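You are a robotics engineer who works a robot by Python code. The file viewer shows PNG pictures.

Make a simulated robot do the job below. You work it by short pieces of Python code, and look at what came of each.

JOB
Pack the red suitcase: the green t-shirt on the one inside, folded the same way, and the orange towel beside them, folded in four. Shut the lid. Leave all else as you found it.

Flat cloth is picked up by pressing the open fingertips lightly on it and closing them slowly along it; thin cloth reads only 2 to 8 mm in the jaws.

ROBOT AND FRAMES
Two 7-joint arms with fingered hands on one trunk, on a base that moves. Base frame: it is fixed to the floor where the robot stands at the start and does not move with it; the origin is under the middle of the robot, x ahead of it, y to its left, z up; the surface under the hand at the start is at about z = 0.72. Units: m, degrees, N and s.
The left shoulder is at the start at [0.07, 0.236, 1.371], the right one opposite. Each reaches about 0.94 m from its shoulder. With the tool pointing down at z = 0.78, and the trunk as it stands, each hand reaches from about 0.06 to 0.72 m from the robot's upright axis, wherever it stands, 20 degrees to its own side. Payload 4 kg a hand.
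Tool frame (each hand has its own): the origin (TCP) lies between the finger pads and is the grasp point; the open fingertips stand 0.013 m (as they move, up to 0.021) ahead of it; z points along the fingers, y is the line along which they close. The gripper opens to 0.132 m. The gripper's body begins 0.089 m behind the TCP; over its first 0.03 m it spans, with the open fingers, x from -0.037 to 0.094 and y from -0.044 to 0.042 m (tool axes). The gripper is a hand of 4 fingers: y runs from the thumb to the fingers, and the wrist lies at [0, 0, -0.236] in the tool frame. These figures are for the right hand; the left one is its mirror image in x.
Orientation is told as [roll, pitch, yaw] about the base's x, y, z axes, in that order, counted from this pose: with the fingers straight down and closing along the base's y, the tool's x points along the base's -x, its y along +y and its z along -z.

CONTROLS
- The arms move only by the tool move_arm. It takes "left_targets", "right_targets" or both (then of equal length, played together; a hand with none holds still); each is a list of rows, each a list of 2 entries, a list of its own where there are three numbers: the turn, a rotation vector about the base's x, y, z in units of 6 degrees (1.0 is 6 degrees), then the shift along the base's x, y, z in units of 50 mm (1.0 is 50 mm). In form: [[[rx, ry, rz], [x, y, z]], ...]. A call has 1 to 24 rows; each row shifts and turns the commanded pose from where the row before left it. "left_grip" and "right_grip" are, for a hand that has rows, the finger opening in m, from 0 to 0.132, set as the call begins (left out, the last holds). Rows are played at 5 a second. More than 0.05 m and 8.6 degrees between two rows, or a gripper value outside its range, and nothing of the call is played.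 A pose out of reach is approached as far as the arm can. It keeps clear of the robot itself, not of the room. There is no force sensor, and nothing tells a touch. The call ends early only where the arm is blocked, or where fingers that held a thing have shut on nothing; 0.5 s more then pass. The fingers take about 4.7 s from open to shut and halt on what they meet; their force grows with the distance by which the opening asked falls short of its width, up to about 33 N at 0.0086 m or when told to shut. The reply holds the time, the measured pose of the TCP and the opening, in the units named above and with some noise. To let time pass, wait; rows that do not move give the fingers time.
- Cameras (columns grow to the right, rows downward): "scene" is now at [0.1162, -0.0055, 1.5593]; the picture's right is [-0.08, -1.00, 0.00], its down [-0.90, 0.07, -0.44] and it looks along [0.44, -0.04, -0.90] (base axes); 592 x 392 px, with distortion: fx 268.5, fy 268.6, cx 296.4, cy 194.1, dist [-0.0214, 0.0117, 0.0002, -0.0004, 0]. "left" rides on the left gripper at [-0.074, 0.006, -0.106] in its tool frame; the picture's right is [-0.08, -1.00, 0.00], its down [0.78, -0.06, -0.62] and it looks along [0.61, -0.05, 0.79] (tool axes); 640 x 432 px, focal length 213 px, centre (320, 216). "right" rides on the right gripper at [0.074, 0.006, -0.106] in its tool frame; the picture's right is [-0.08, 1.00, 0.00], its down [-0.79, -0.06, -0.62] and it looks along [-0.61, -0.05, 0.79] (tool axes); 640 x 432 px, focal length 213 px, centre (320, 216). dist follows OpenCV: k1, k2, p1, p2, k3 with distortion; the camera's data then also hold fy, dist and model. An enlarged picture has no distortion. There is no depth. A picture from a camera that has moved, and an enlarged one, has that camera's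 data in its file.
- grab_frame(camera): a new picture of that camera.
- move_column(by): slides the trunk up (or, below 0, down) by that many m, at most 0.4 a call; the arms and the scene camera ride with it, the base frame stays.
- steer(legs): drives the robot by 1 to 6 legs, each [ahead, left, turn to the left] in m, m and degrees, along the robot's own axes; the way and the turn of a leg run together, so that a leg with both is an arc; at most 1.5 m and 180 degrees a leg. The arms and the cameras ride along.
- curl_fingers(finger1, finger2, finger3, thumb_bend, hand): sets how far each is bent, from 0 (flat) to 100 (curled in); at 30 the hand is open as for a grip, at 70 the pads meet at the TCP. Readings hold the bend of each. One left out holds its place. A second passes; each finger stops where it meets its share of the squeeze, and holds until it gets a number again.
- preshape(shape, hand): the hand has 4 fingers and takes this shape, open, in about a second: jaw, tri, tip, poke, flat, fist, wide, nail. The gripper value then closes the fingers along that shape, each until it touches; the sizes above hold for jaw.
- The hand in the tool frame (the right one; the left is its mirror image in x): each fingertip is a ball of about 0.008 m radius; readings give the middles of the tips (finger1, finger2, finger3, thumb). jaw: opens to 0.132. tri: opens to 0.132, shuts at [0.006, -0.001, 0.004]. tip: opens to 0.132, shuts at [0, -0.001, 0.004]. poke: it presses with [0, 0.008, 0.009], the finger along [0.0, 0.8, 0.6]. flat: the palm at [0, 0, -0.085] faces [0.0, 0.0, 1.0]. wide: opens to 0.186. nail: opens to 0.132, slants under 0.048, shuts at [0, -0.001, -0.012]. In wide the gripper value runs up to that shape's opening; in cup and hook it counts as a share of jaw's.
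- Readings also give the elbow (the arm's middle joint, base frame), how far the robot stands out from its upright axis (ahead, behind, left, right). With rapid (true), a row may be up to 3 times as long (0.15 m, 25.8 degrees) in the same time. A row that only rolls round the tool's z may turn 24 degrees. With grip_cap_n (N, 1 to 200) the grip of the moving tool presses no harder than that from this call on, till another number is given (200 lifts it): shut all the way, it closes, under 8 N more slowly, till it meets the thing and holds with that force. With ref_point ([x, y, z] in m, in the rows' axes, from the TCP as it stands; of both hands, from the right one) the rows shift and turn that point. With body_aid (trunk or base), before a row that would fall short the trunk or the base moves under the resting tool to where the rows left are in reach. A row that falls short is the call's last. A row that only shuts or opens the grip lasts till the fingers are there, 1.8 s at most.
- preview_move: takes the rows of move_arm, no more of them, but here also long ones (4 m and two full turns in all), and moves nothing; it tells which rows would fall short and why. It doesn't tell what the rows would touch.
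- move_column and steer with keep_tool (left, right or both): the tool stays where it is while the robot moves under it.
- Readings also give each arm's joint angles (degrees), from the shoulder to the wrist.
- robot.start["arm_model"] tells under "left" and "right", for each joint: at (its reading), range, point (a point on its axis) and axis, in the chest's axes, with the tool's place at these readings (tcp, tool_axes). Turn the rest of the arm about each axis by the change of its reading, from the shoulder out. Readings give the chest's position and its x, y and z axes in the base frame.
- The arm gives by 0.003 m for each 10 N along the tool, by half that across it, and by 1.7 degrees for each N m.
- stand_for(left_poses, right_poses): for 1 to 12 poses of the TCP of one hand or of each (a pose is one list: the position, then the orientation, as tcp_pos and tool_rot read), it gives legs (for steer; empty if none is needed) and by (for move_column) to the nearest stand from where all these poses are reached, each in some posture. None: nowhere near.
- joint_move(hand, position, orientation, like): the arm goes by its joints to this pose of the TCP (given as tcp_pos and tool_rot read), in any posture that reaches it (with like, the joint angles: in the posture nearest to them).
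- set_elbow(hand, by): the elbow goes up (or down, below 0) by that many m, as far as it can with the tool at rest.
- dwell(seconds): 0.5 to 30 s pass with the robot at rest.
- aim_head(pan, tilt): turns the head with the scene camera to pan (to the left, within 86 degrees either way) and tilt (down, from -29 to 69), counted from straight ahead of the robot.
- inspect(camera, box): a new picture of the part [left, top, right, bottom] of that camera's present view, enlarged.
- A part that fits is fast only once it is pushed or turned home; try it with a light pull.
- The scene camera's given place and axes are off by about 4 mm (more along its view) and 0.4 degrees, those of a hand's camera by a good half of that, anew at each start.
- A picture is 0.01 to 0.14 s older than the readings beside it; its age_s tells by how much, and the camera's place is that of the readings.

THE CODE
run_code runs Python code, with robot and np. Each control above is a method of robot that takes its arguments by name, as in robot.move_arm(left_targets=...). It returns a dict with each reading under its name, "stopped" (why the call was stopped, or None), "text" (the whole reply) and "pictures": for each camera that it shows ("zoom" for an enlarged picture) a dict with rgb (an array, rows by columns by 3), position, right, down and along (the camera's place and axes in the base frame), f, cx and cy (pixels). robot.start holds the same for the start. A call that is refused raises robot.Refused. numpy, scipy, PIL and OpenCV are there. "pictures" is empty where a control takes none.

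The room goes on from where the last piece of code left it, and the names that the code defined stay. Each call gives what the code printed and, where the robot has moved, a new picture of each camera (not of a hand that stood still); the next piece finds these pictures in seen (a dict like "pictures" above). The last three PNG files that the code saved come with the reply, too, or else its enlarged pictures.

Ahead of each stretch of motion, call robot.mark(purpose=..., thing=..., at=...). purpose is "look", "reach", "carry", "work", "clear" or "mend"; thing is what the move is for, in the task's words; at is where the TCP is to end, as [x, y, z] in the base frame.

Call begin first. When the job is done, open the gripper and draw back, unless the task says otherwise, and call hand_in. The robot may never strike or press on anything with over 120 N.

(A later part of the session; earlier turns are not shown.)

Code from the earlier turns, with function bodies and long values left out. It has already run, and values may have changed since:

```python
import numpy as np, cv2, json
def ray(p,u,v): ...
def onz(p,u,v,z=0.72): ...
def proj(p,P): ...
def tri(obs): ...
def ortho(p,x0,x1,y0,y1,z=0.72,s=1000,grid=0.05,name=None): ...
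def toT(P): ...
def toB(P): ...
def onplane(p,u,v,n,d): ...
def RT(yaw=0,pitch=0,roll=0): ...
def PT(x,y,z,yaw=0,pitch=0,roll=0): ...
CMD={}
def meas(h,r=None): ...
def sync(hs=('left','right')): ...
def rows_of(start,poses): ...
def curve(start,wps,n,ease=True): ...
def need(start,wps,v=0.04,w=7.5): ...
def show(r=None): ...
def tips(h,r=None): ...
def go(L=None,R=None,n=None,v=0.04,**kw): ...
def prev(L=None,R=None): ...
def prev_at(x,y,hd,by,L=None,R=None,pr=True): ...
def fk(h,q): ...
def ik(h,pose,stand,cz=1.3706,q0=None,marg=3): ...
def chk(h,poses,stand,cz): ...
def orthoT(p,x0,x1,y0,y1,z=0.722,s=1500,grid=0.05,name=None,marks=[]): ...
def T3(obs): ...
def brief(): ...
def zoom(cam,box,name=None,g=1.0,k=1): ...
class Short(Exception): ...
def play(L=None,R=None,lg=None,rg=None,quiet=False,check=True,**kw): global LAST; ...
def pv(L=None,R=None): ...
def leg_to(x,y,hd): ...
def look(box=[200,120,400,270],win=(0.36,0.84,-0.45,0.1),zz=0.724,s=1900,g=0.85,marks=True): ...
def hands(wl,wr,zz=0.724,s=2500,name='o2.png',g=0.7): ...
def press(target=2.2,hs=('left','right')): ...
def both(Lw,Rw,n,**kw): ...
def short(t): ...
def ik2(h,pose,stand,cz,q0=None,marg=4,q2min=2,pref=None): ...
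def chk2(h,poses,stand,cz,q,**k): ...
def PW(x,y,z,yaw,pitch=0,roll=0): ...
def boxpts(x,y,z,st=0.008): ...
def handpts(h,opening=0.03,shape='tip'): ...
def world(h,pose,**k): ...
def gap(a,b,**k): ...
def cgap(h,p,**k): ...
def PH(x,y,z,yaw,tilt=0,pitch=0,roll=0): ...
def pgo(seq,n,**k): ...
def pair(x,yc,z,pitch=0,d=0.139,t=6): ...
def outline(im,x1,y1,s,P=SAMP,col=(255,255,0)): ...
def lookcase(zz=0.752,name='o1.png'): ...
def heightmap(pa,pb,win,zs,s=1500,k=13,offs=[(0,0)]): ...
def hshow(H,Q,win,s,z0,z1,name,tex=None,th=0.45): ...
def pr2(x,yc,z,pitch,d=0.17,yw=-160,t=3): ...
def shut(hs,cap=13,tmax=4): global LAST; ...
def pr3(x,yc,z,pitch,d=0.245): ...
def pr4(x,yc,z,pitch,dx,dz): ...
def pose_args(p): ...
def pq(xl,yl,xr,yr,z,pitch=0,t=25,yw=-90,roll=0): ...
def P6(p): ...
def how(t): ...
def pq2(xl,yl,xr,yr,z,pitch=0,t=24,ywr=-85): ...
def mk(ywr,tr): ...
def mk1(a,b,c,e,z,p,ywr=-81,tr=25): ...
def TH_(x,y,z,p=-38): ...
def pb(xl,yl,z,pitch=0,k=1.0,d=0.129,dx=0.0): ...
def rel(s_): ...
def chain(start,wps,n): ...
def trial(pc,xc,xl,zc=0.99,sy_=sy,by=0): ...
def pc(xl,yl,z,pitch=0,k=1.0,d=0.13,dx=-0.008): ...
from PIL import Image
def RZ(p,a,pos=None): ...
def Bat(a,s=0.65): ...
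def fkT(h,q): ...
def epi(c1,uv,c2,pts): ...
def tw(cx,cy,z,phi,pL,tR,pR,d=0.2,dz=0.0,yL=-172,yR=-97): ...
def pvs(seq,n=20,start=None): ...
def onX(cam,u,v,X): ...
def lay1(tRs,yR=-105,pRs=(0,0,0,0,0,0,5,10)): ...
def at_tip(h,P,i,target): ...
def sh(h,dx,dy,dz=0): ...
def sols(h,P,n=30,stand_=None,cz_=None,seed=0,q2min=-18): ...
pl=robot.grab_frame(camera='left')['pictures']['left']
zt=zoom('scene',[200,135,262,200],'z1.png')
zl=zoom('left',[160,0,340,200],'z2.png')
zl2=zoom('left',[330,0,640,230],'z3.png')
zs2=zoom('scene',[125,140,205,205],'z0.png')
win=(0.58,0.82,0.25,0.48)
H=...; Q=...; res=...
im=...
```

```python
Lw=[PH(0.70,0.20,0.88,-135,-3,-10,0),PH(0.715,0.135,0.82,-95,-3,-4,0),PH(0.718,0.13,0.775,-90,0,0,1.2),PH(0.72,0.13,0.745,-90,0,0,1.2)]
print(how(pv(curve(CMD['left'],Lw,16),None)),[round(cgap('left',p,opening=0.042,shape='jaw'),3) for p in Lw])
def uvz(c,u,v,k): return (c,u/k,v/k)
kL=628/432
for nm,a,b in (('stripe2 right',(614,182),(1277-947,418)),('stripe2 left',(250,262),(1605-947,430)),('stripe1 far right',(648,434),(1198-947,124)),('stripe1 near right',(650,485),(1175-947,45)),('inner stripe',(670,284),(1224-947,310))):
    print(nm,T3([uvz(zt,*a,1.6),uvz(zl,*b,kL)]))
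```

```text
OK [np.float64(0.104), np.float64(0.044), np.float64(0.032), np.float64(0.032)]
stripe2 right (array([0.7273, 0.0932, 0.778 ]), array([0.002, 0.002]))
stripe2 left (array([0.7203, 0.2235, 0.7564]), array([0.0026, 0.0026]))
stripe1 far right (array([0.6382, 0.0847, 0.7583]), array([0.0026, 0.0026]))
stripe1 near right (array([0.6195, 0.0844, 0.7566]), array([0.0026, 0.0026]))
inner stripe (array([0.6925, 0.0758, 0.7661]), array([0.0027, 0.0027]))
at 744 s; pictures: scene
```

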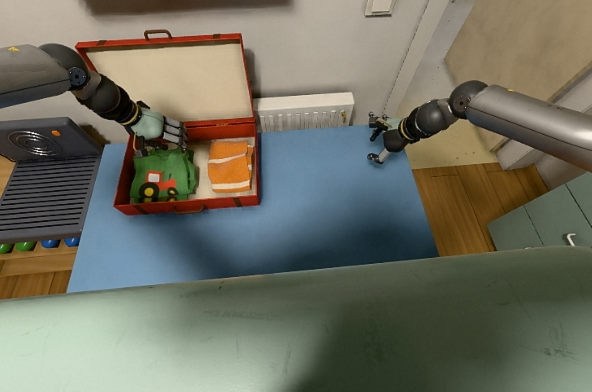

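```python
zl=zoom('left',[140,0,360,200],'z2.png')
q=dict(zl); q['position']=np.array(zl['position'])+toB([-0.003,0.006,0])
win=(0.58,0.83,0.05,0.26)
ims=[]
for zz in (0.727,0.75,0.77):
    A_=orthoT(zt,*win,z=zz,s=2400,grid=0); B_=orthoT(q,*win,z=zz,s=2400,grid=0)
    ims.append(np.dstack([A_[...,2],B_[...,2],B_[...,2]]))
Image.fromarray(np.hstack(ims)).save('c1.png')
def hm2(pa,pb,win,zs,s=2000,k=9):
    C=[]
    for zz in zs:
        a=orthoT(pa,*win,z=zz,s=s,grid=0).astype(np.float32); b=orthoT(pb,*win,z=zz,s=s,grid=0).astype(np.float32)
        a=np.log(a[...,1]+5); b=np.log(b[...,1]+5)
        a=cv2.GaussianBlur(a,(0,0),1.5)-cv2.GaussianBlur(a,(0,0),6); b=cv2.GaussianBlur(b,(0,0),1.5)-cv2.GaussianBlur(b,(0,0),6)
        f=lambda x:cv2.GaussianBlur(x,(0,0),k)
        C.append(f(a*b)/np.sqrt(f(a*a)*f(b*b)+1e-12))
    C=np.array(C); return np.array(zs)[C.argmax(0)],C.max(0)
H,Q=hm2(zt,q,win,np.arange(0.72,0.80,0.002))
hshow(H,Q,win,2000,0.72,0.80,'h1.png',th=0.35)
```

```text
at 744 s; pictures: z2.png, c1.png, h1.png
```

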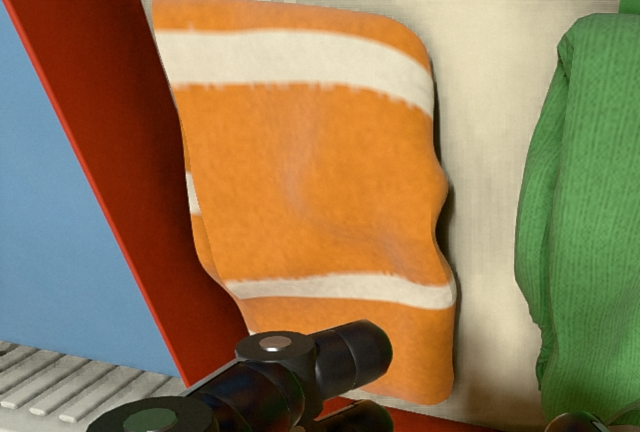

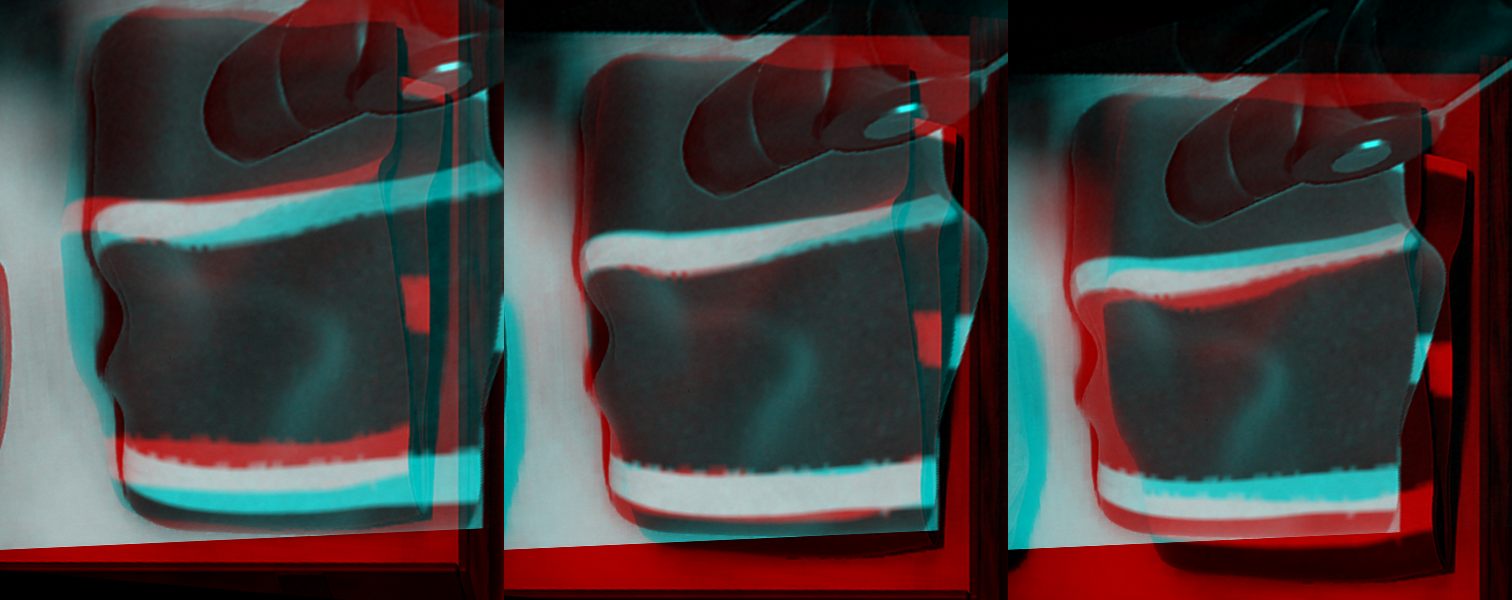

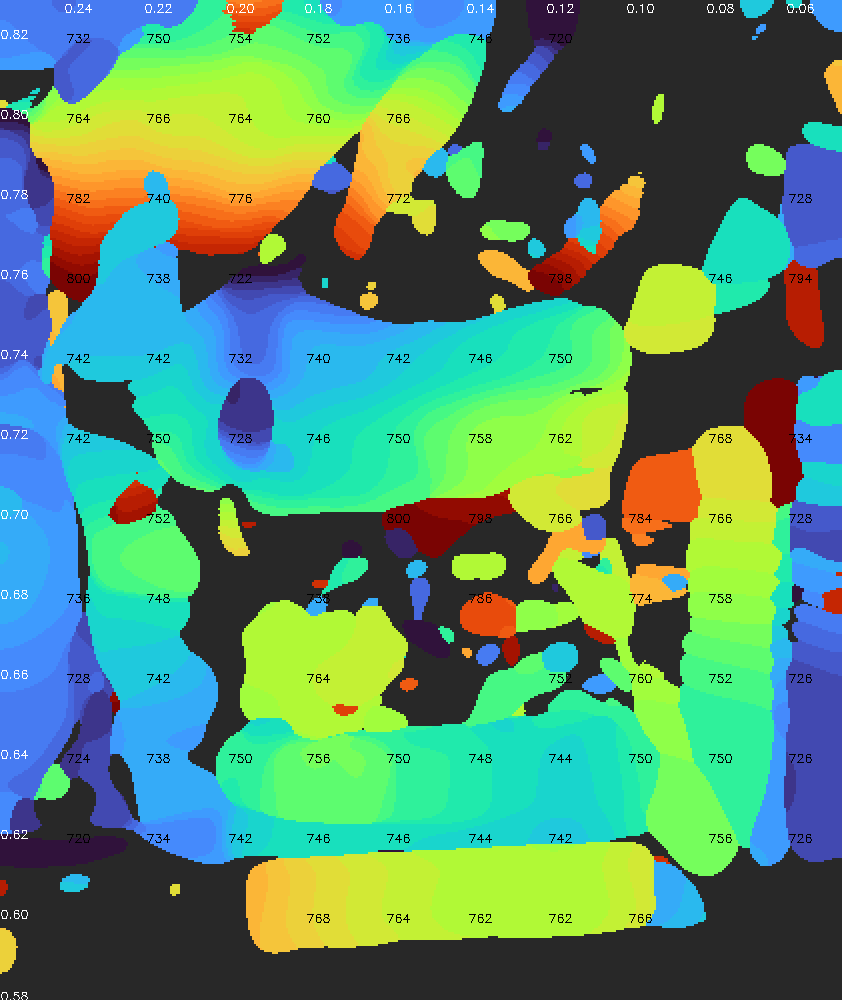

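```python
Lw=[PH(0.70,0.19,0.88,-135,-3,-10,0),PH(0.712,0.122,0.82,-95,-5,-4,0),PH(0.714,0.116,0.768,-90,-5,0,1.0)]
Pf=PH(0.714,0.116,0.746,-90,-5,0,1.0)
print(how(pv(curve(CMD['left'],Lw+[Pf],16),None)),[round(cgap('left',p,opening=0.1,shape='jaw'),3) for p in Lw+[Pf]])
robot.mark(purpose='work',thing='orange towel',at=[float(v) for v in Pf[0]])
go(Lw,None,n=14,lg=0.074)
zl=zoom('left',[120,0,520,270],'z2.png')
zt=zoom('scene',[200,125,280,200],'z1.png')
```

```text
OK [np.float64(0.084), np.float64(0.033), np.float64(0.019), np.float64(0.019)]
Traceback (most recent call last):
  File "code312", line 5, in <module>
    go(Lw,None,n=14,lg=0.074)
    ~~^^^^^^^^^^^^^^^^^^^^^^^
  File "code5", line 69, in go
    return play(curve(CMD['left'],L,n) if L else None,curve(CMD['right'],R,n) if R else None,**kw)
  File "code22", line 23, in play
    LAST=robot.move_arm(**a)
Refused: row 7 steps farther than a row can; nothing moved
at 744 s; pictures: scene
```

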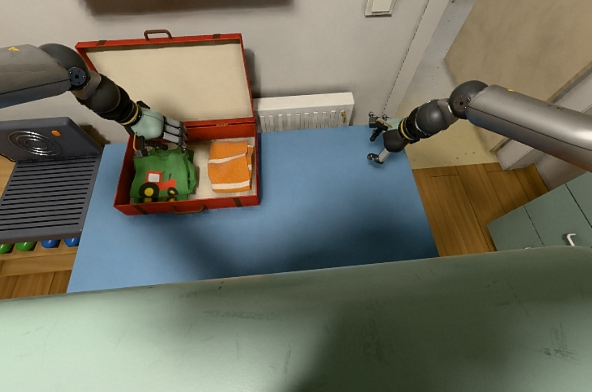

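```python
go(Lw,None,n=18,lg=0.074)
zl=zoom('left',[120,0,520,270],'z2.png')
zt=zoom('scene',[200,125,280,200],'z1.png')
```

```text
t 747.8 stopped None base [0.0874, -0.0131, 8.0] chest z 1.3326
  left T [0.7143 0.1169 0.7674] rpy [  1.   -5.  -89.9] err mm [ 0.2  1.  -0.6] w 0.0729 bend [48.0, 48.0, 48.0, 48.0] q [70.2, 12.8, -103.9, 43.8, -59.7, 2.8, 123.6]
  right T [ 0.6629 -0.3115  0.8499] rpy [ 15.8  21.1 -99.6] err mm [-0.6 -0.2  0.2] w 0.0405 bend [5.0, 58.0, 0.0, 58.0] q [56.6, 58.6, -79.4, 92.5, -45.9, -10.2, 125.5]
at 748 s; pictures: scene, left, z2.png, z1.png
```

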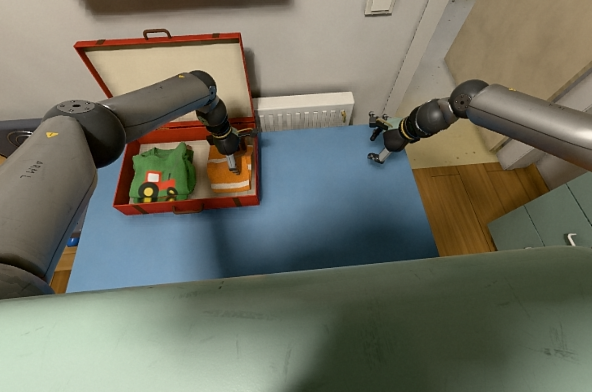

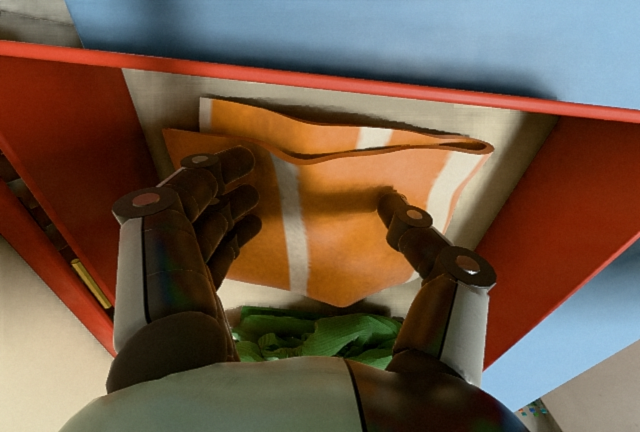

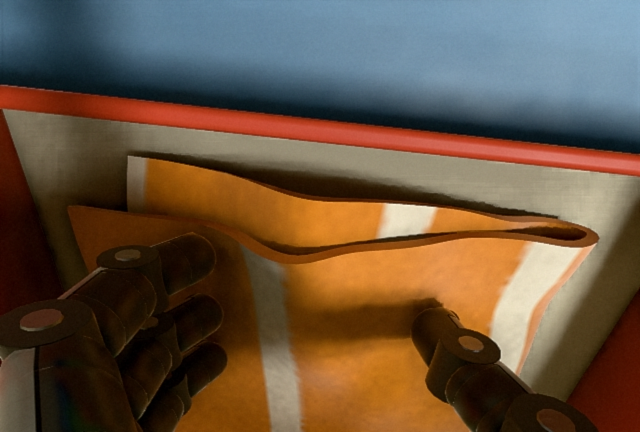

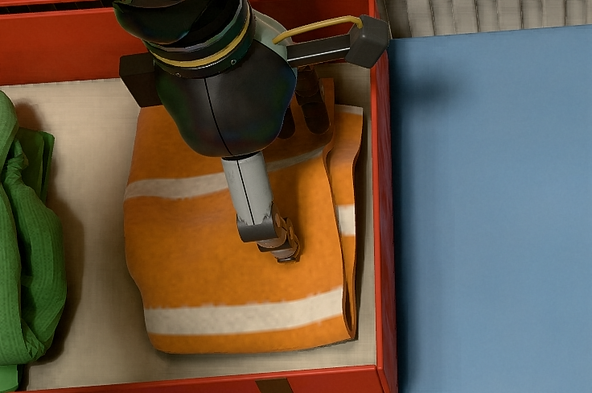

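```python
for zc_ in (0.756,0.750,0.746,0.743,0.741):
    play([PH(0.714,0.116,zc_,-90,-3,0,1.0)],None,quiet=True,check=False); brief()
    if meas('left')[0][2]-CMD['left'][0][2]>0.0014: break
print([np.round(t,4).tolist() for t in tips('left')])
zl=zoom('left',[120,30,520,300],'z2.png')
zt=zoom('scene',[200,125,280,200],'z1.png')
```

```text
748.4  | l cmd z 0.7560 dz 1.0 tipz [4.7 5.5 5.  3.3] tipy [ 45.6  44.5  45.3 -45.9] w 0.0729 | r cmd z 0.8497 dz 0.0 tipz [ -8.3   4.9 -13.    5. ] tipy [ 98.   28.3 102.5 -28.9] w 0.0405
749.1  | l cmd z 0.7500 dz 3.6 tipz [4.7 5.5 5.2 3.6] tipy [ 45.6  44.5  43.8 -45.1] w 0.0734 | r cmd z 0.8497 dz 0.2 tipz [ -8.3   4.9 -13.    5. ] tipy [ 98.   28.3 102.5 -28.9] w 0.0405
[[0.7606, 0.0932, 0.7511], [0.7595, 0.1164, 0.7491], [0.7588, 0.1401, 0.7481], [0.6699, 0.1172, 0.749]]
at 750 s; pictures: scene, left, z2.png, z1.png
```

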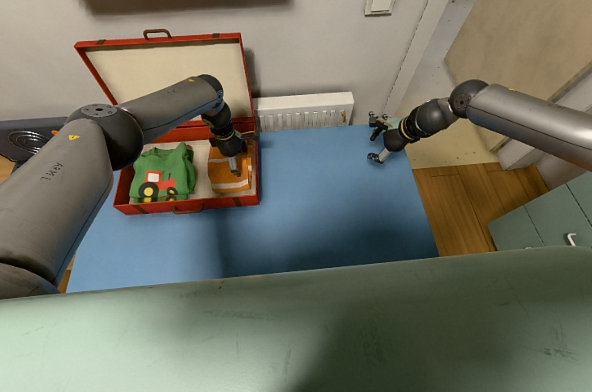

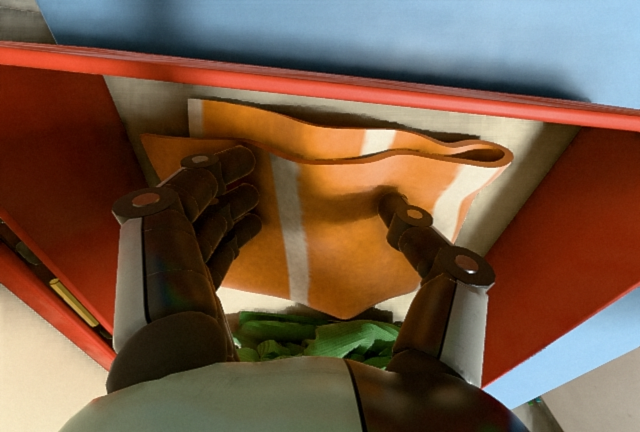

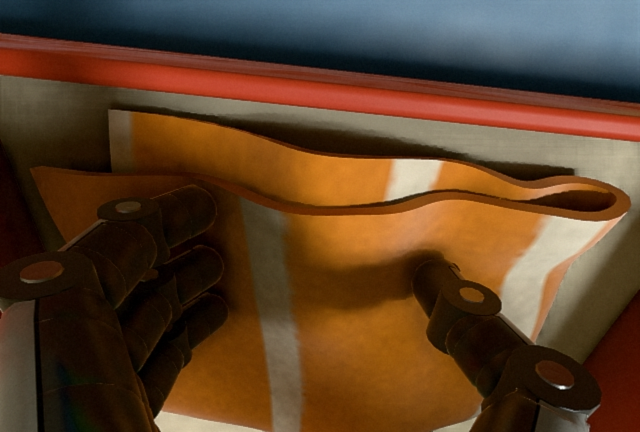

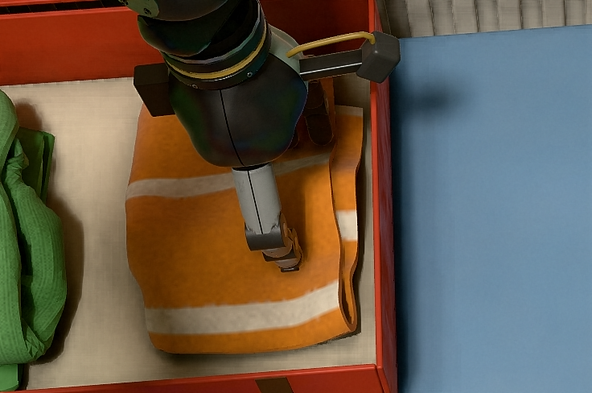

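```python
P=PH(0.712,0.116,0.7515,-90,-3,0,1.0)
play([P]*6,None,lg=0.098,quiet=True,check=False); brief()
print([np.round(t,4).tolist() for t in tips('left')])
zl=zoom('left',[80,30,560,300],'z2.png')
zt=zoom('scene',[200,125,280,200],'z1.png')
```

```text
751.6  | l cmd z 0.7515 dz 2.1 tipz [6.2 5.8 6.4 5.9] tipy [ 52.7  54.3  53.9 -41.4] w 0.0934 | r cmd z 0.8497 dz 0.1 tipz [ -8.3   4.9 -13.    5. ] tipy [ 98.   28.3 102.5 -28.9] w 0.0405
[[0.7669, 0.0939, 0.75], [0.7685, 0.1163, 0.7493], [0.7681, 0.1395, 0.7476], [0.6729, 0.1167, 0.7465]]
at 752 s; pictures: scene, left, z2.png, z1.png
```

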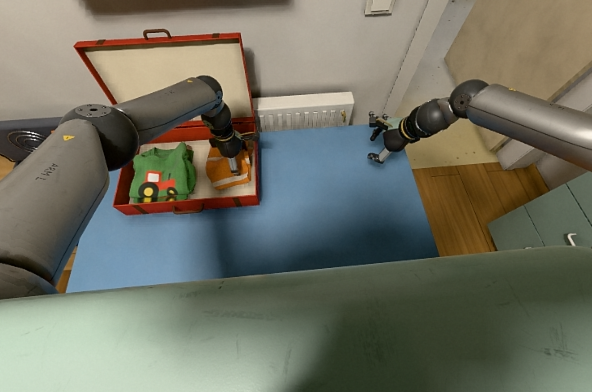

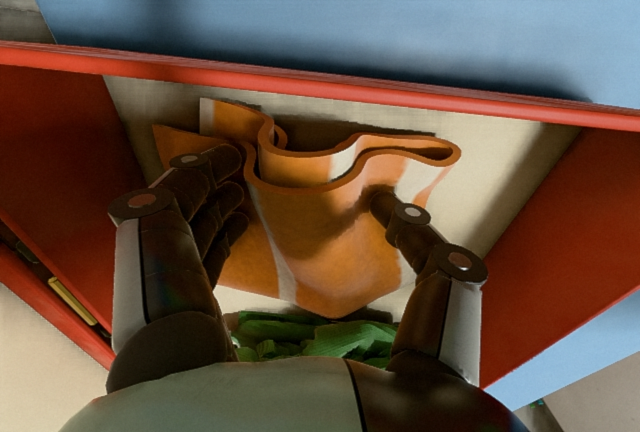

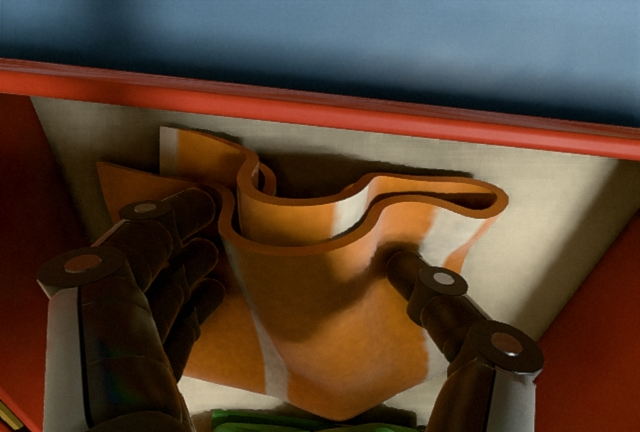

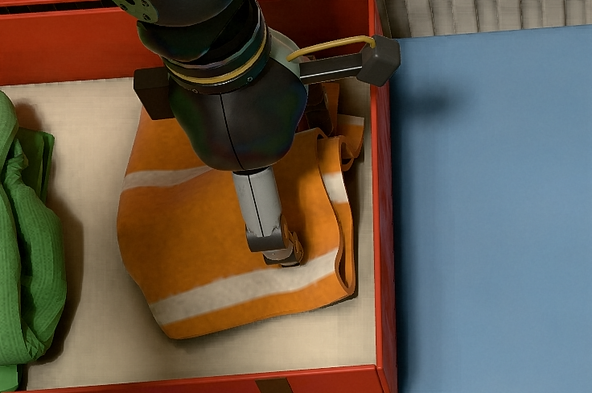

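```python
robot.mark(purpose='mend',thing='orange towel',at=[float(v) for v in toB([0.66,0.12,0.755])])
go([PH(0.712,0.116,0.775,-90,-3,0,1.0),PH(0.71,0.116,0.81,-90,-3,-4,1.0)],None,n=4,quiet=True); brief()
zl=zoom('left',[80,0,560,300],'z2.png')
zt=zoom('scene',[200,125,280,200],'z1.png')
pl=robot.grab_frame(camera='left')['pictures']['left']
im=orthoT(pl,0.56,0.85,0.04,0.27,z=0.745,s=3000,marks=tips('left')); Image.fromarray((255*(im/255)**0.7).astype(np.uint8)).save('o1.png')
```

```text
753.3  | l cmd z 0.8100 dz 0.0 tipz [6.8 6.  4.9 4. ] tipy [ 57.6  56.6  55.8 -57.9] w 0.0959 | r cmd z 0.8497 dz 0.3 tipz [ -8.3   4.9 -13.    5. ] tipy [ 98.   28.3 102.5 -28.9] w 0.0405
at 753 s; pictures: scene, left, z2.png, z1.png, o1.png
```

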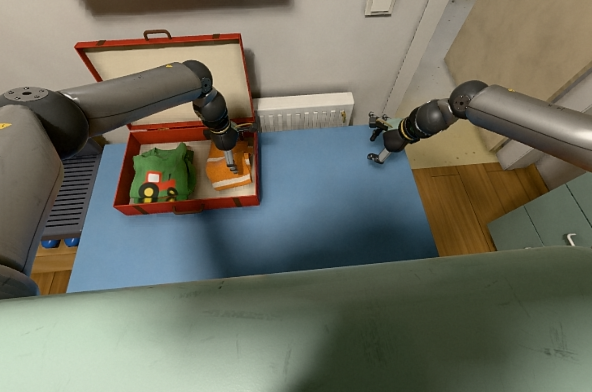

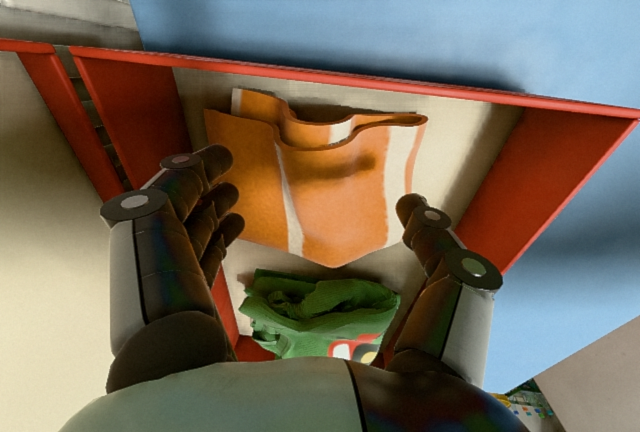

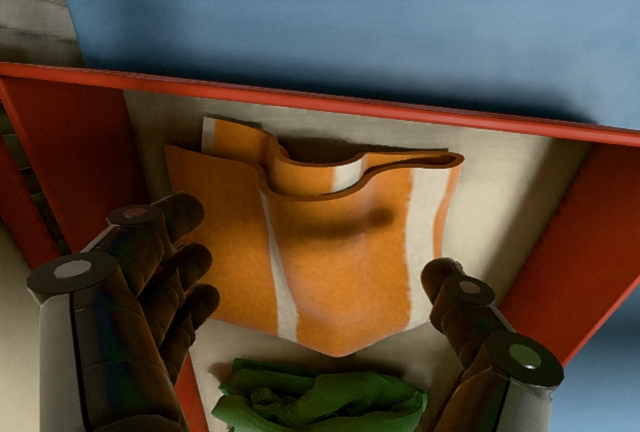

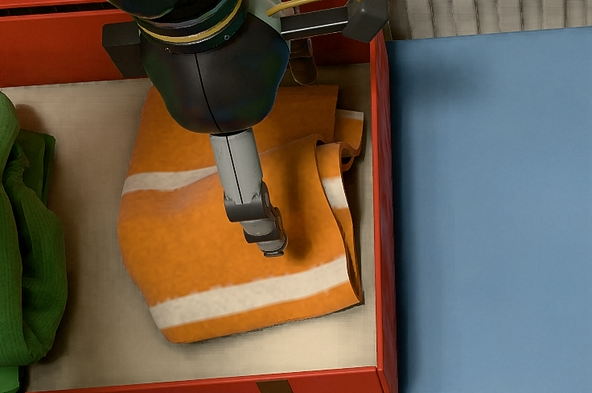

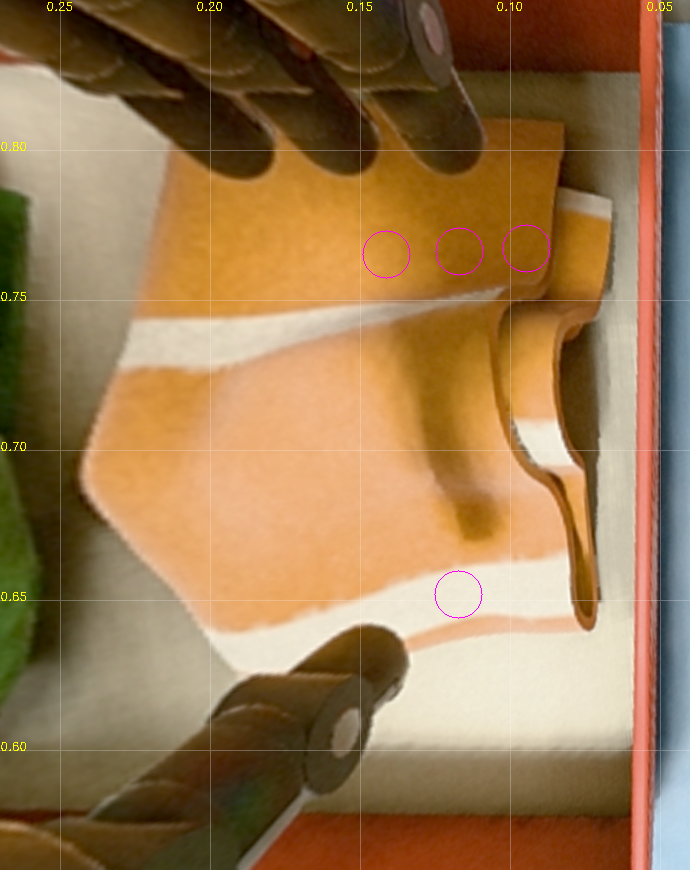

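```python
for pt in (-10,-14,-18):
    OL=PH(0,0,0,-90,-4,pt)
    A1=at_tip('left',OL,3,[0.672,0.113,0.76]); A2=at_tip('left',OL,3,[0.672,0.113,0.7455]); A3=at_tip('left',OL,3,[0.622,0.116,0.7455])
    print(pt,toT(A2[0]),how(pv([A1,A2,A3],None)),[round(cgap('left',p,opening=0.096,shape='jaw'),3) for p in (A1,A2,A3)])
```

```text
-10 [0.7283 0.1133 0.7595] OK [np.float64(0.016), np.float64(0.016), np.float64(0.019)]
-14 [0.7272 0.1133 0.7634] OK [np.float64(0.017), np.float64(0.016), np.float64(0.019)]
-18 [0.7258 0.1133 0.7672] OK [np.float64(0.019), np.float64(0.016), np.float64(0.018)]
at 753 s; pictures: scene
```

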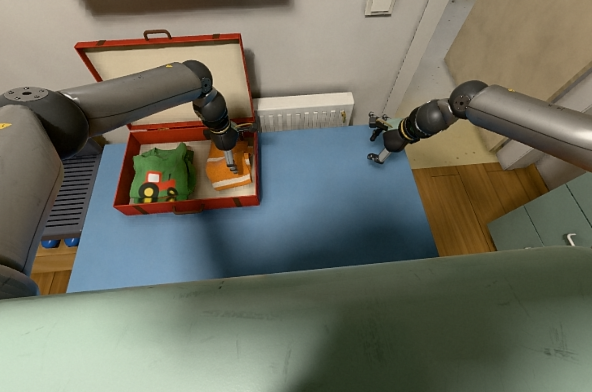

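```python
OL=PH(0,0,0,-90,-4,-16)
A1=at_tip('left',OL,3,[0.670,0.113,0.765]); A2=at_tip('left',OL,3,[0.670,0.113,0.7465])
go([A1,A2],None,n=5,quiet=True); brief(); print(np.round(tips('left')[3],4))
for k in range(3):
    if meas('left')[0][2]-CMD['left'][0][2]>0.0009: break
    play([sh('left',0,0,-0.0015)],None,quiet=True,check=False); brief()
go([sh('left',-0.025,0.001),sh('left',-0.048,0.004)],None,n=6,quiet=True); brief(); print(np.round(tips('left')[3],4))
zl=zoom('left',[80,0,560,300],'z2.png')
zt=zoom('scene',[200,125,280,200],'z1.png')
pl=robot.grab_frame(camera='left')['pictures']['left']
im=orthoT(pl,0.56,0.85,0.04,0.27,z=0.745,s=3000,marks=tips('left')); Image.fromarray((255*(im/255)**0.7).astype(np.uint8)).save('o1.png')
```

```text
754.6  | l cmd z 0.7663 dz 0.8 tipz [6.8 5.5 4.9 4. ] tipy [ 57.6  56.6  55.8 -57.9] w 0.0961 | r cmd z 0.8497 dz 0.1 tipz [ -8.3   4.9 -13.    5. ] tipy [ 98.   28.3 102.5 -28.9] w 0.0405
[0.6699 0.1143 0.7474]
755.2  | l cmd z 0.7648 dz 0.6 tipz [6.8 5.5 4.9 3.2] tipy [ 57.6  56.6  55.8 -58.1] w 0.0974 | r cmd z 0.8497 dz 0.1 tipz [ -8.3   4.9 -13.    5. ] tipy [ 98.   28.3 102.5 -28.9] w 0.0405
755.6  | l cmd z 0.7633 dz 1.7 tipz [6.8 5.5 4.9 3.2] tipy [ 57.6  56.6  55.8 -58.1] w 0.0976 | r cmd z 0.8497 dz 0.2 tipz [ -8.3   4.9 -13.    5. ] tipy [ 98.   28.3 102.5 -28.9] w 0.0405
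757.7  | l cmd z 0.7633 dz 0.2 tipz [6.8 5.5 4.9 2.3] tipy [ 57.6  56.6  55.8 -59.2] w 0.0979 | r cmd z 0.8497 dz 0.2 tipz [ -8.3   4.9 -13.    5. ] tipy [ 98.   28.3 102.5 -28.9] w 0.0405
[0.6197 0.1182 0.7451]
at 758 s; pictures: scene, left, z2.png, z1.png, o1.png
```

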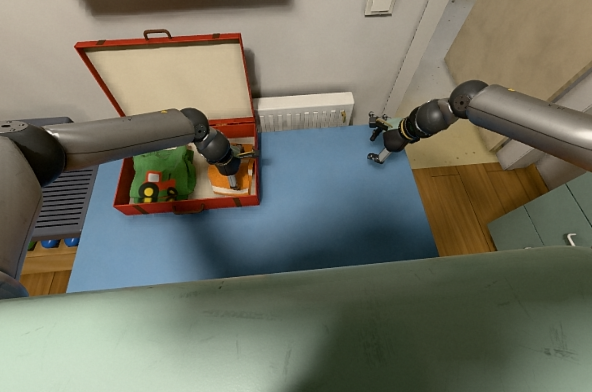

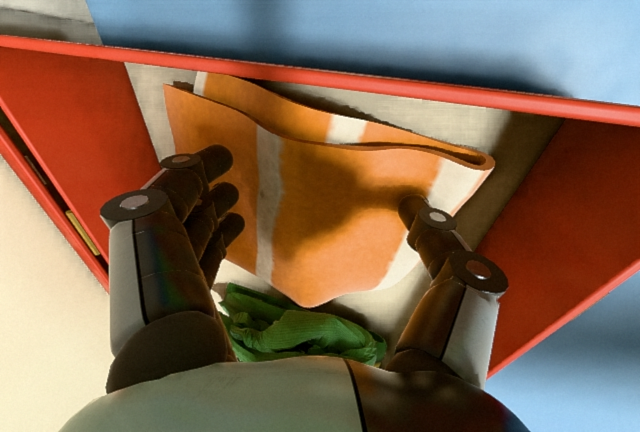

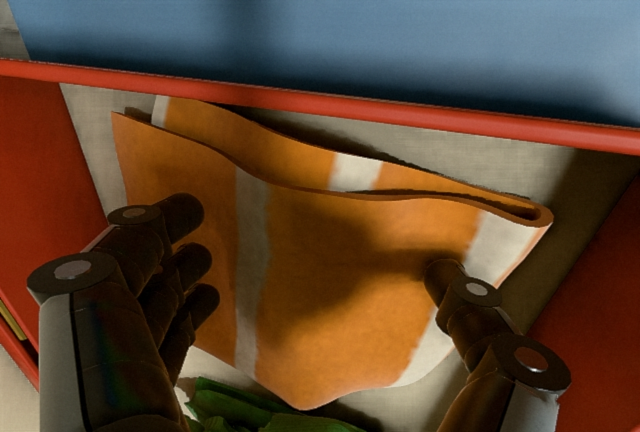

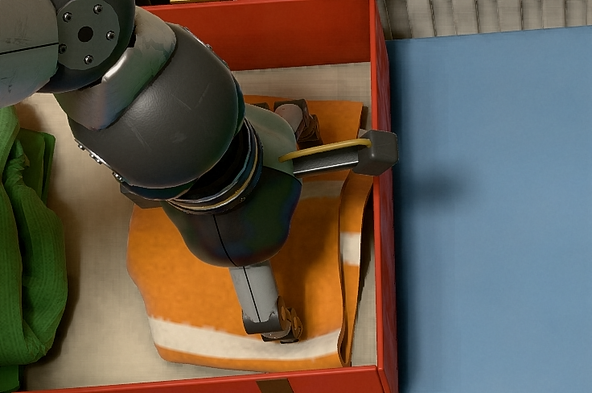

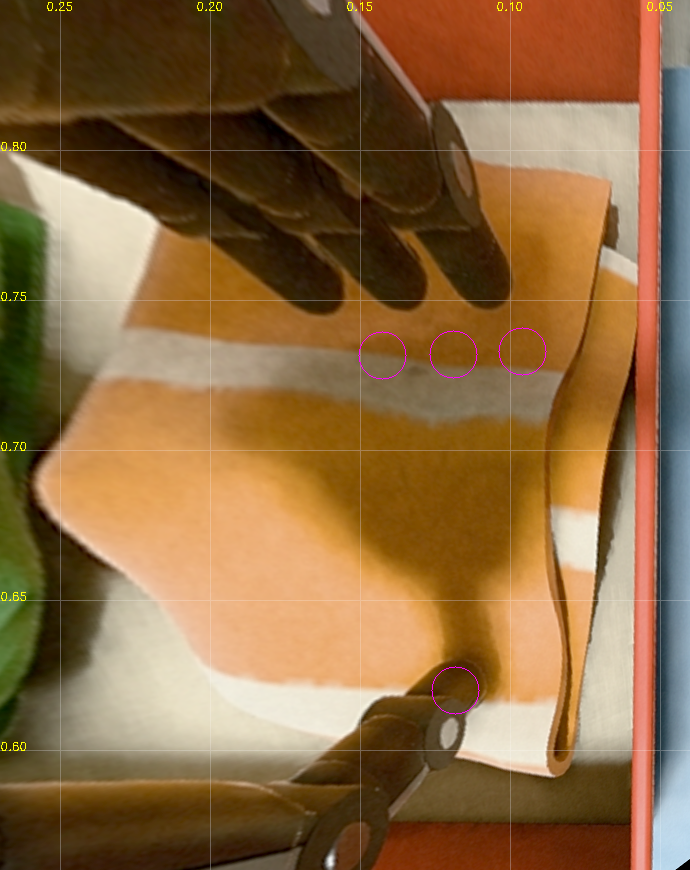

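```python
go([sh('left',0.003,0,0.035),PH(0.68,0.14,0.86,-90,-8,-16),PH(0.68,0.19,0.90,-90,-16,-16)],None,n=6,quiet=True); brief()
zt=zoom('scene',[190,125,275,205],'z1.png')
im=Image.open('z1.png'); im.resize((im.width*2,im.height*2),Image.LANCZOS).save('z1.png')
zl=zoom('left',[130,0,510,260],'z2.png')
im=Image.open('z2.png'); im.resize((im.width*2,im.height*2),Image.LANCZOS).save('z2.png')
```

```text
759.5  | l cmd z 0.9000 dz 0.6 tipz [6.8 5.5 4.9 3.3] tipy [ 57.6  56.6  55.8 -58.4] w 0.0976 | r cmd z 0.8497 dz 0.1 tipz [ -8.3   4.9 -13.    5. ] tipy [ 98.   28.3 102.5 -28.9] w 0.0405
at 760 s; pictures: scene, left, z1.png, z2.png
```

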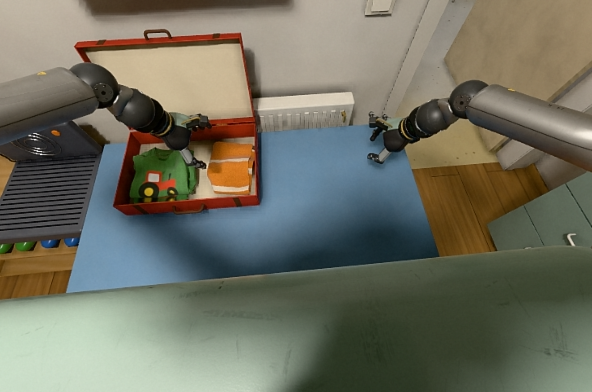

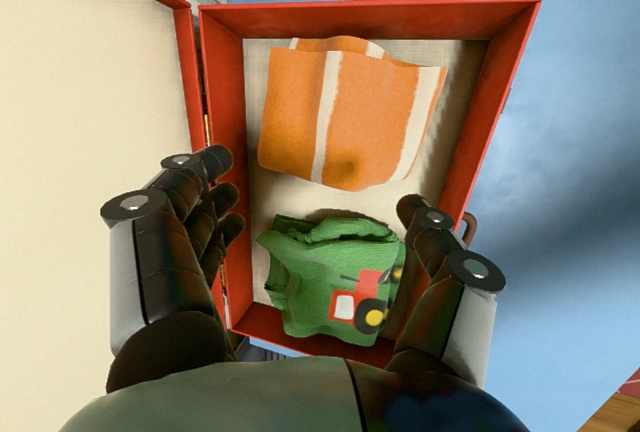

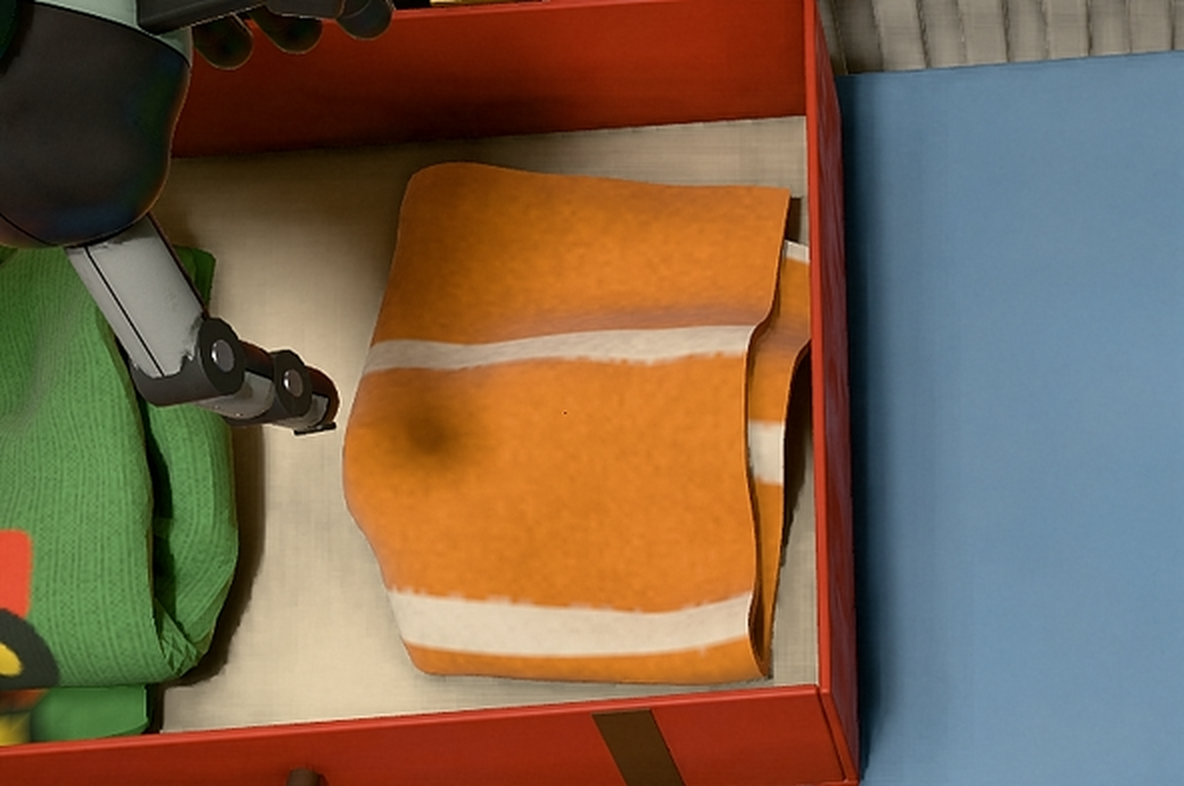

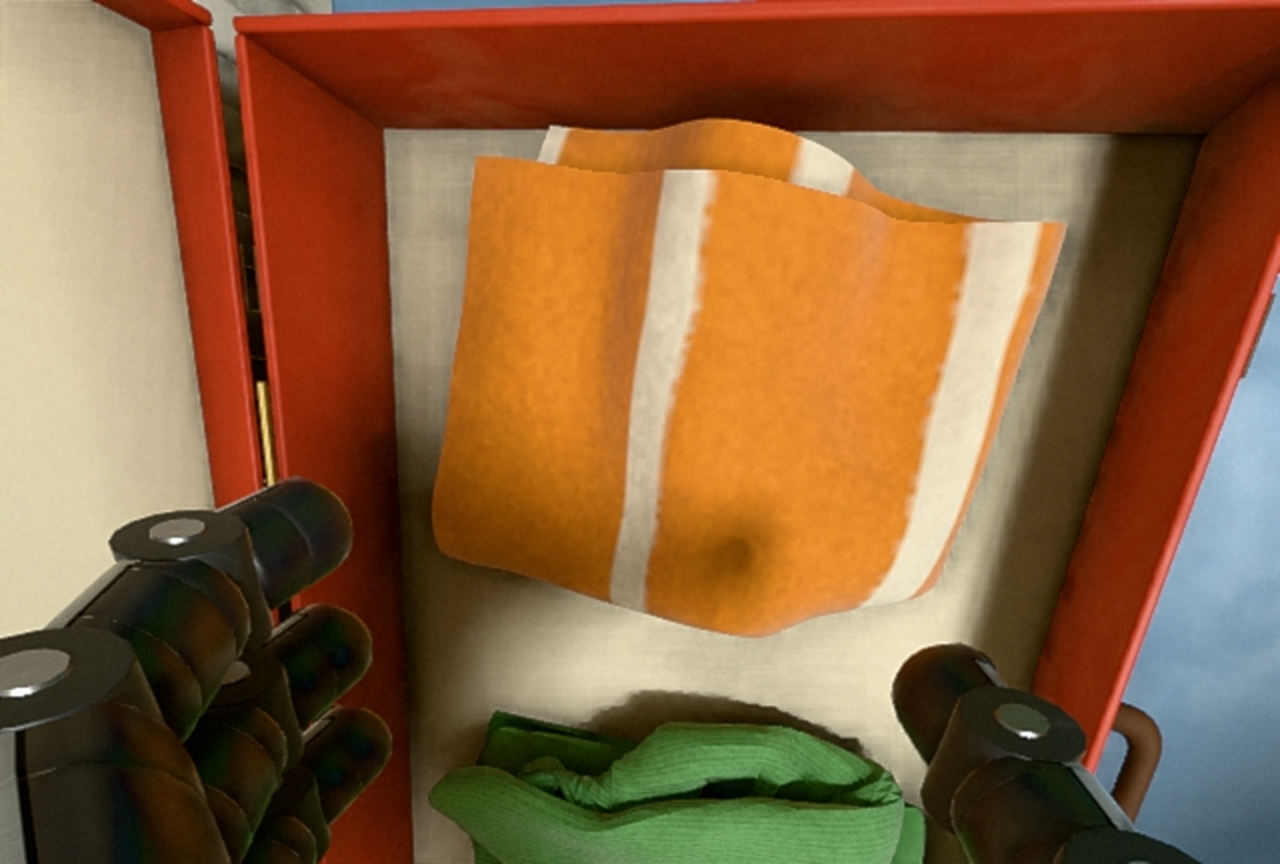

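```python
for nm,a,b in (('stripe2 R far',(755,325),(664,170)),('stripe2 R near',(746,355),(716,171)),('stripe2 L far',(372,342),(610,600)),('stripe2 L near',(360,372),(647,611)),('apex L',(345,470),(757,637)),('stripe1 R far',(750,592),(969,222)),('stripe1 R near',(750,640),(1038,223)),('stripe1 L far',(386,590),(862,606)),('top corner',(789,188),(476,156)),('inner stripe far',(784,423),(803,138)),('inner stripe near',(782,483),(853,168)),('far L',(425,168),(440,552))):
    print(nm,T3([(zt,a[0]/2,a[1]/2),(zl,b[0]/2,b[1]/2)]))
print('floor corner',T3([(zt,805/2,117/2),(zl,385/2,129/2)]))
```

```text
stripe2 R far (array([0.7148, 0.0801, 0.77  ]), array([0.0034, 0.0034]))
stripe2 R near (array([0.6981, 0.0822, 0.7768]), array([0.0032, 0.0032]))
stripe2 L far (array([0.7325, 0.2169, 0.7463]), array([0.0026, 0.0026]))
stripe2 L near (array([0.715 , 0.2176, 0.7542]), array([0.0028, 0.0028]))
apex L (array([0.671 , 0.2188, 0.762 ]), array([0.0018, 0.0018]))
stripe1 R far (array([0.6247, 0.086 , 0.7443]), array([0.0034, 0.0034]))
stripe1 R near (array([0.6056, 0.0861, 0.7458]), array([0.0031, 0.0031]))
stripe1 L far (array([0.6349, 0.2075, 0.7431]), array([0.003, 0.003]))
top corner (array([0.7837, 0.0709, 0.7534]), array([0.003, 0.003]))
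inner stripe far (array([0.6761, 0.0713, 0.7668]), array([0.0029, 0.0029]))
inner stripe near (array([0.6615, 0.0742, 0.752 ]), array([0.003, 0.003]))
far L (array([0.8128, 0.2061, 0.7382]), array([0.0009, 0.0009]))
floor corner (array([0.814 , 0.0645, 0.7564]), array([0.004, 0.004]))
at 760 s; pictures: none, as the robot has not moved
```

```python
robot.mark(purpose='work',thing='orange towel',at=[float(v) for v in toB([0.692,0.128,0.752])])
Lw=[PH(0.69,0.15,0.86,-90,-8,-8),PH(0.692,0.128,0.80,-90,-3,-2,1)]
print(cgap('left',PH(0.692,0.128,0.75,-90,-1,0,1),opening=0.02,shape='jaw'))
go(Lw,None,n=13,lg=0.02,quiet=True); brief()
go([PH(0.692,0.128,0.768,-90,-1,0,1)],None,n=4,quiet=True); brief()
for zc_ in (0.761,0.756,0.752,0.749,0.746):
    if meas('left')[0][2]-CMD['left'][0][2]>0.0014: break
    play([PH(0.692,0.128,zc_,-90,-1,0,1.0)],None,quiet=True,check=False); brief()
print([np.round(t,4).tolist() for t in tips('left')])
zl=zoom('left',[80,20,560,300],'z2.png')
zt=zoom('scene',[190,125,275,205],'z1.png')
```

```text
0.03040098399369993
762.7  | l cmd z 0.8000 dz 0.3 tipz [5.  4.8 5.6 4.4] tipy [ 18.5  18.6  17.5 -20.6] w 0.0202 | r cmd z 0.8497 dz 0.3 tipz [ -8.3   4.9 -13.    5. ] tipy [ 98.   28.3 102.5 -28.9] w 0.0405
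764.0  | l cmd z 0.7680 dz 1.3 tipz [5.  4.8 5.6 4.4] tipy [ 18.5  18.6  17.5 -20.6] w 0.0202 | r cmd z 0.8497 dz 0.2 tipz [ -8.3   4.9 -13.    5. ] tipy [ 98.   28.3 102.5 -28.9] w 0.0405
764.6  | l cmd z 0.7610 dz 3.0 tipz [5.  4.8 5.8 4.4] tipy [ 18.5  17.3  16.8 -20.6] w 0.0196 | r cmd z 0.8497 dz 0.1 tipz [ -8.3   4.9 -13.    5. ] tipy [ 98.   28.3 102.5 -28.9] w 0.0405
[[0.7118, 0.1066, 0.7596], [0.7107, 0.1288, 0.7595], [0.7104, 0.1518, 0.7582], [0.6728, 0.1295, 0.7592]]
at 765 s; pictures: scene, left, z2.png, z1.png
```

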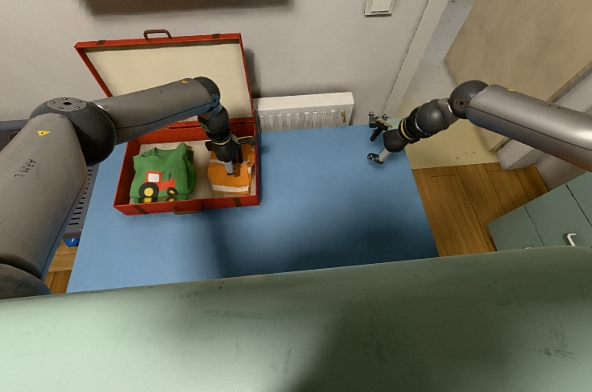

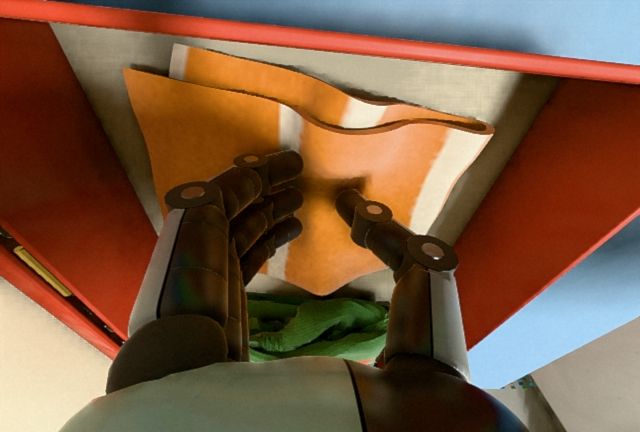

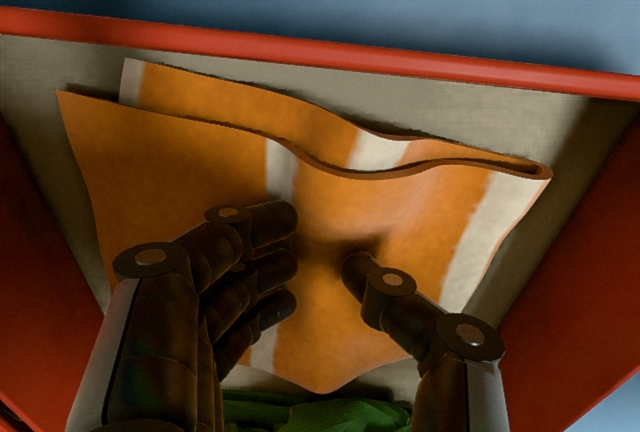

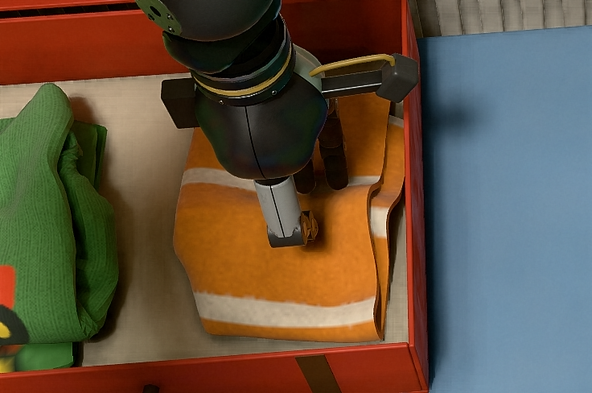

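```python
robot.mark(purpose='work',thing='orange towel',at=[float(v) for v in toB([0.698,0.157,0.762])])
go([PH(0.695,0.142,0.762,-87,-1,0,1),PH(0.698,0.157,0.762,-84,-1,0,1)],None,n=5,quiet=True); brief()
go([PH(0.698,0.155,0.785,-85,0,0,1),PH(0.70,0.125,0.80,-88,4,0,1)],None,n=4,quiet=True); brief()
zl=zoom('left',[110,30,530,230],'z2.png')
im=Image.open('z2.png'); a=np.array(im); Image.fromarray((255*(a/a.max())**0.6).astype(np.uint8)).resize((im.width*2,im.height*2),Image.LANCZOS).save('z2.png')
zt=zoom('scene',[190,125,275,205],'z1.png')
print(toT(zl['position']))
```

```text
766.3  | l cmd z 0.7620 dz 1.8 tipz [5.  5.4 5.3 3.3] tipy [ 18.5  18.6  19.5 -19.8] w 0.0227 | r cmd z 0.8497 dz 0.2 tipz [ -8.3   4.9 -13.    5. ] tipy [ 98.   28.3 102.5 -28.9] w 0.0405
767.9  | l cmd z 0.8000 dz 0.0 tipz [5.  5.3 5.3 3.6] tipy [ 18.5  18.   17.5 -19.3] w 0.0193 | r cmd z 0.8497 dz 0.4 tipz [ -8.3   4.9 -13.    5. ] tipy [ 98.   28.3 102.5 -28.9] w 0.0405
[0.7073 0.0446 0.9005]
at 768 s; pictures: scene, left, z2.png, z1.png
```

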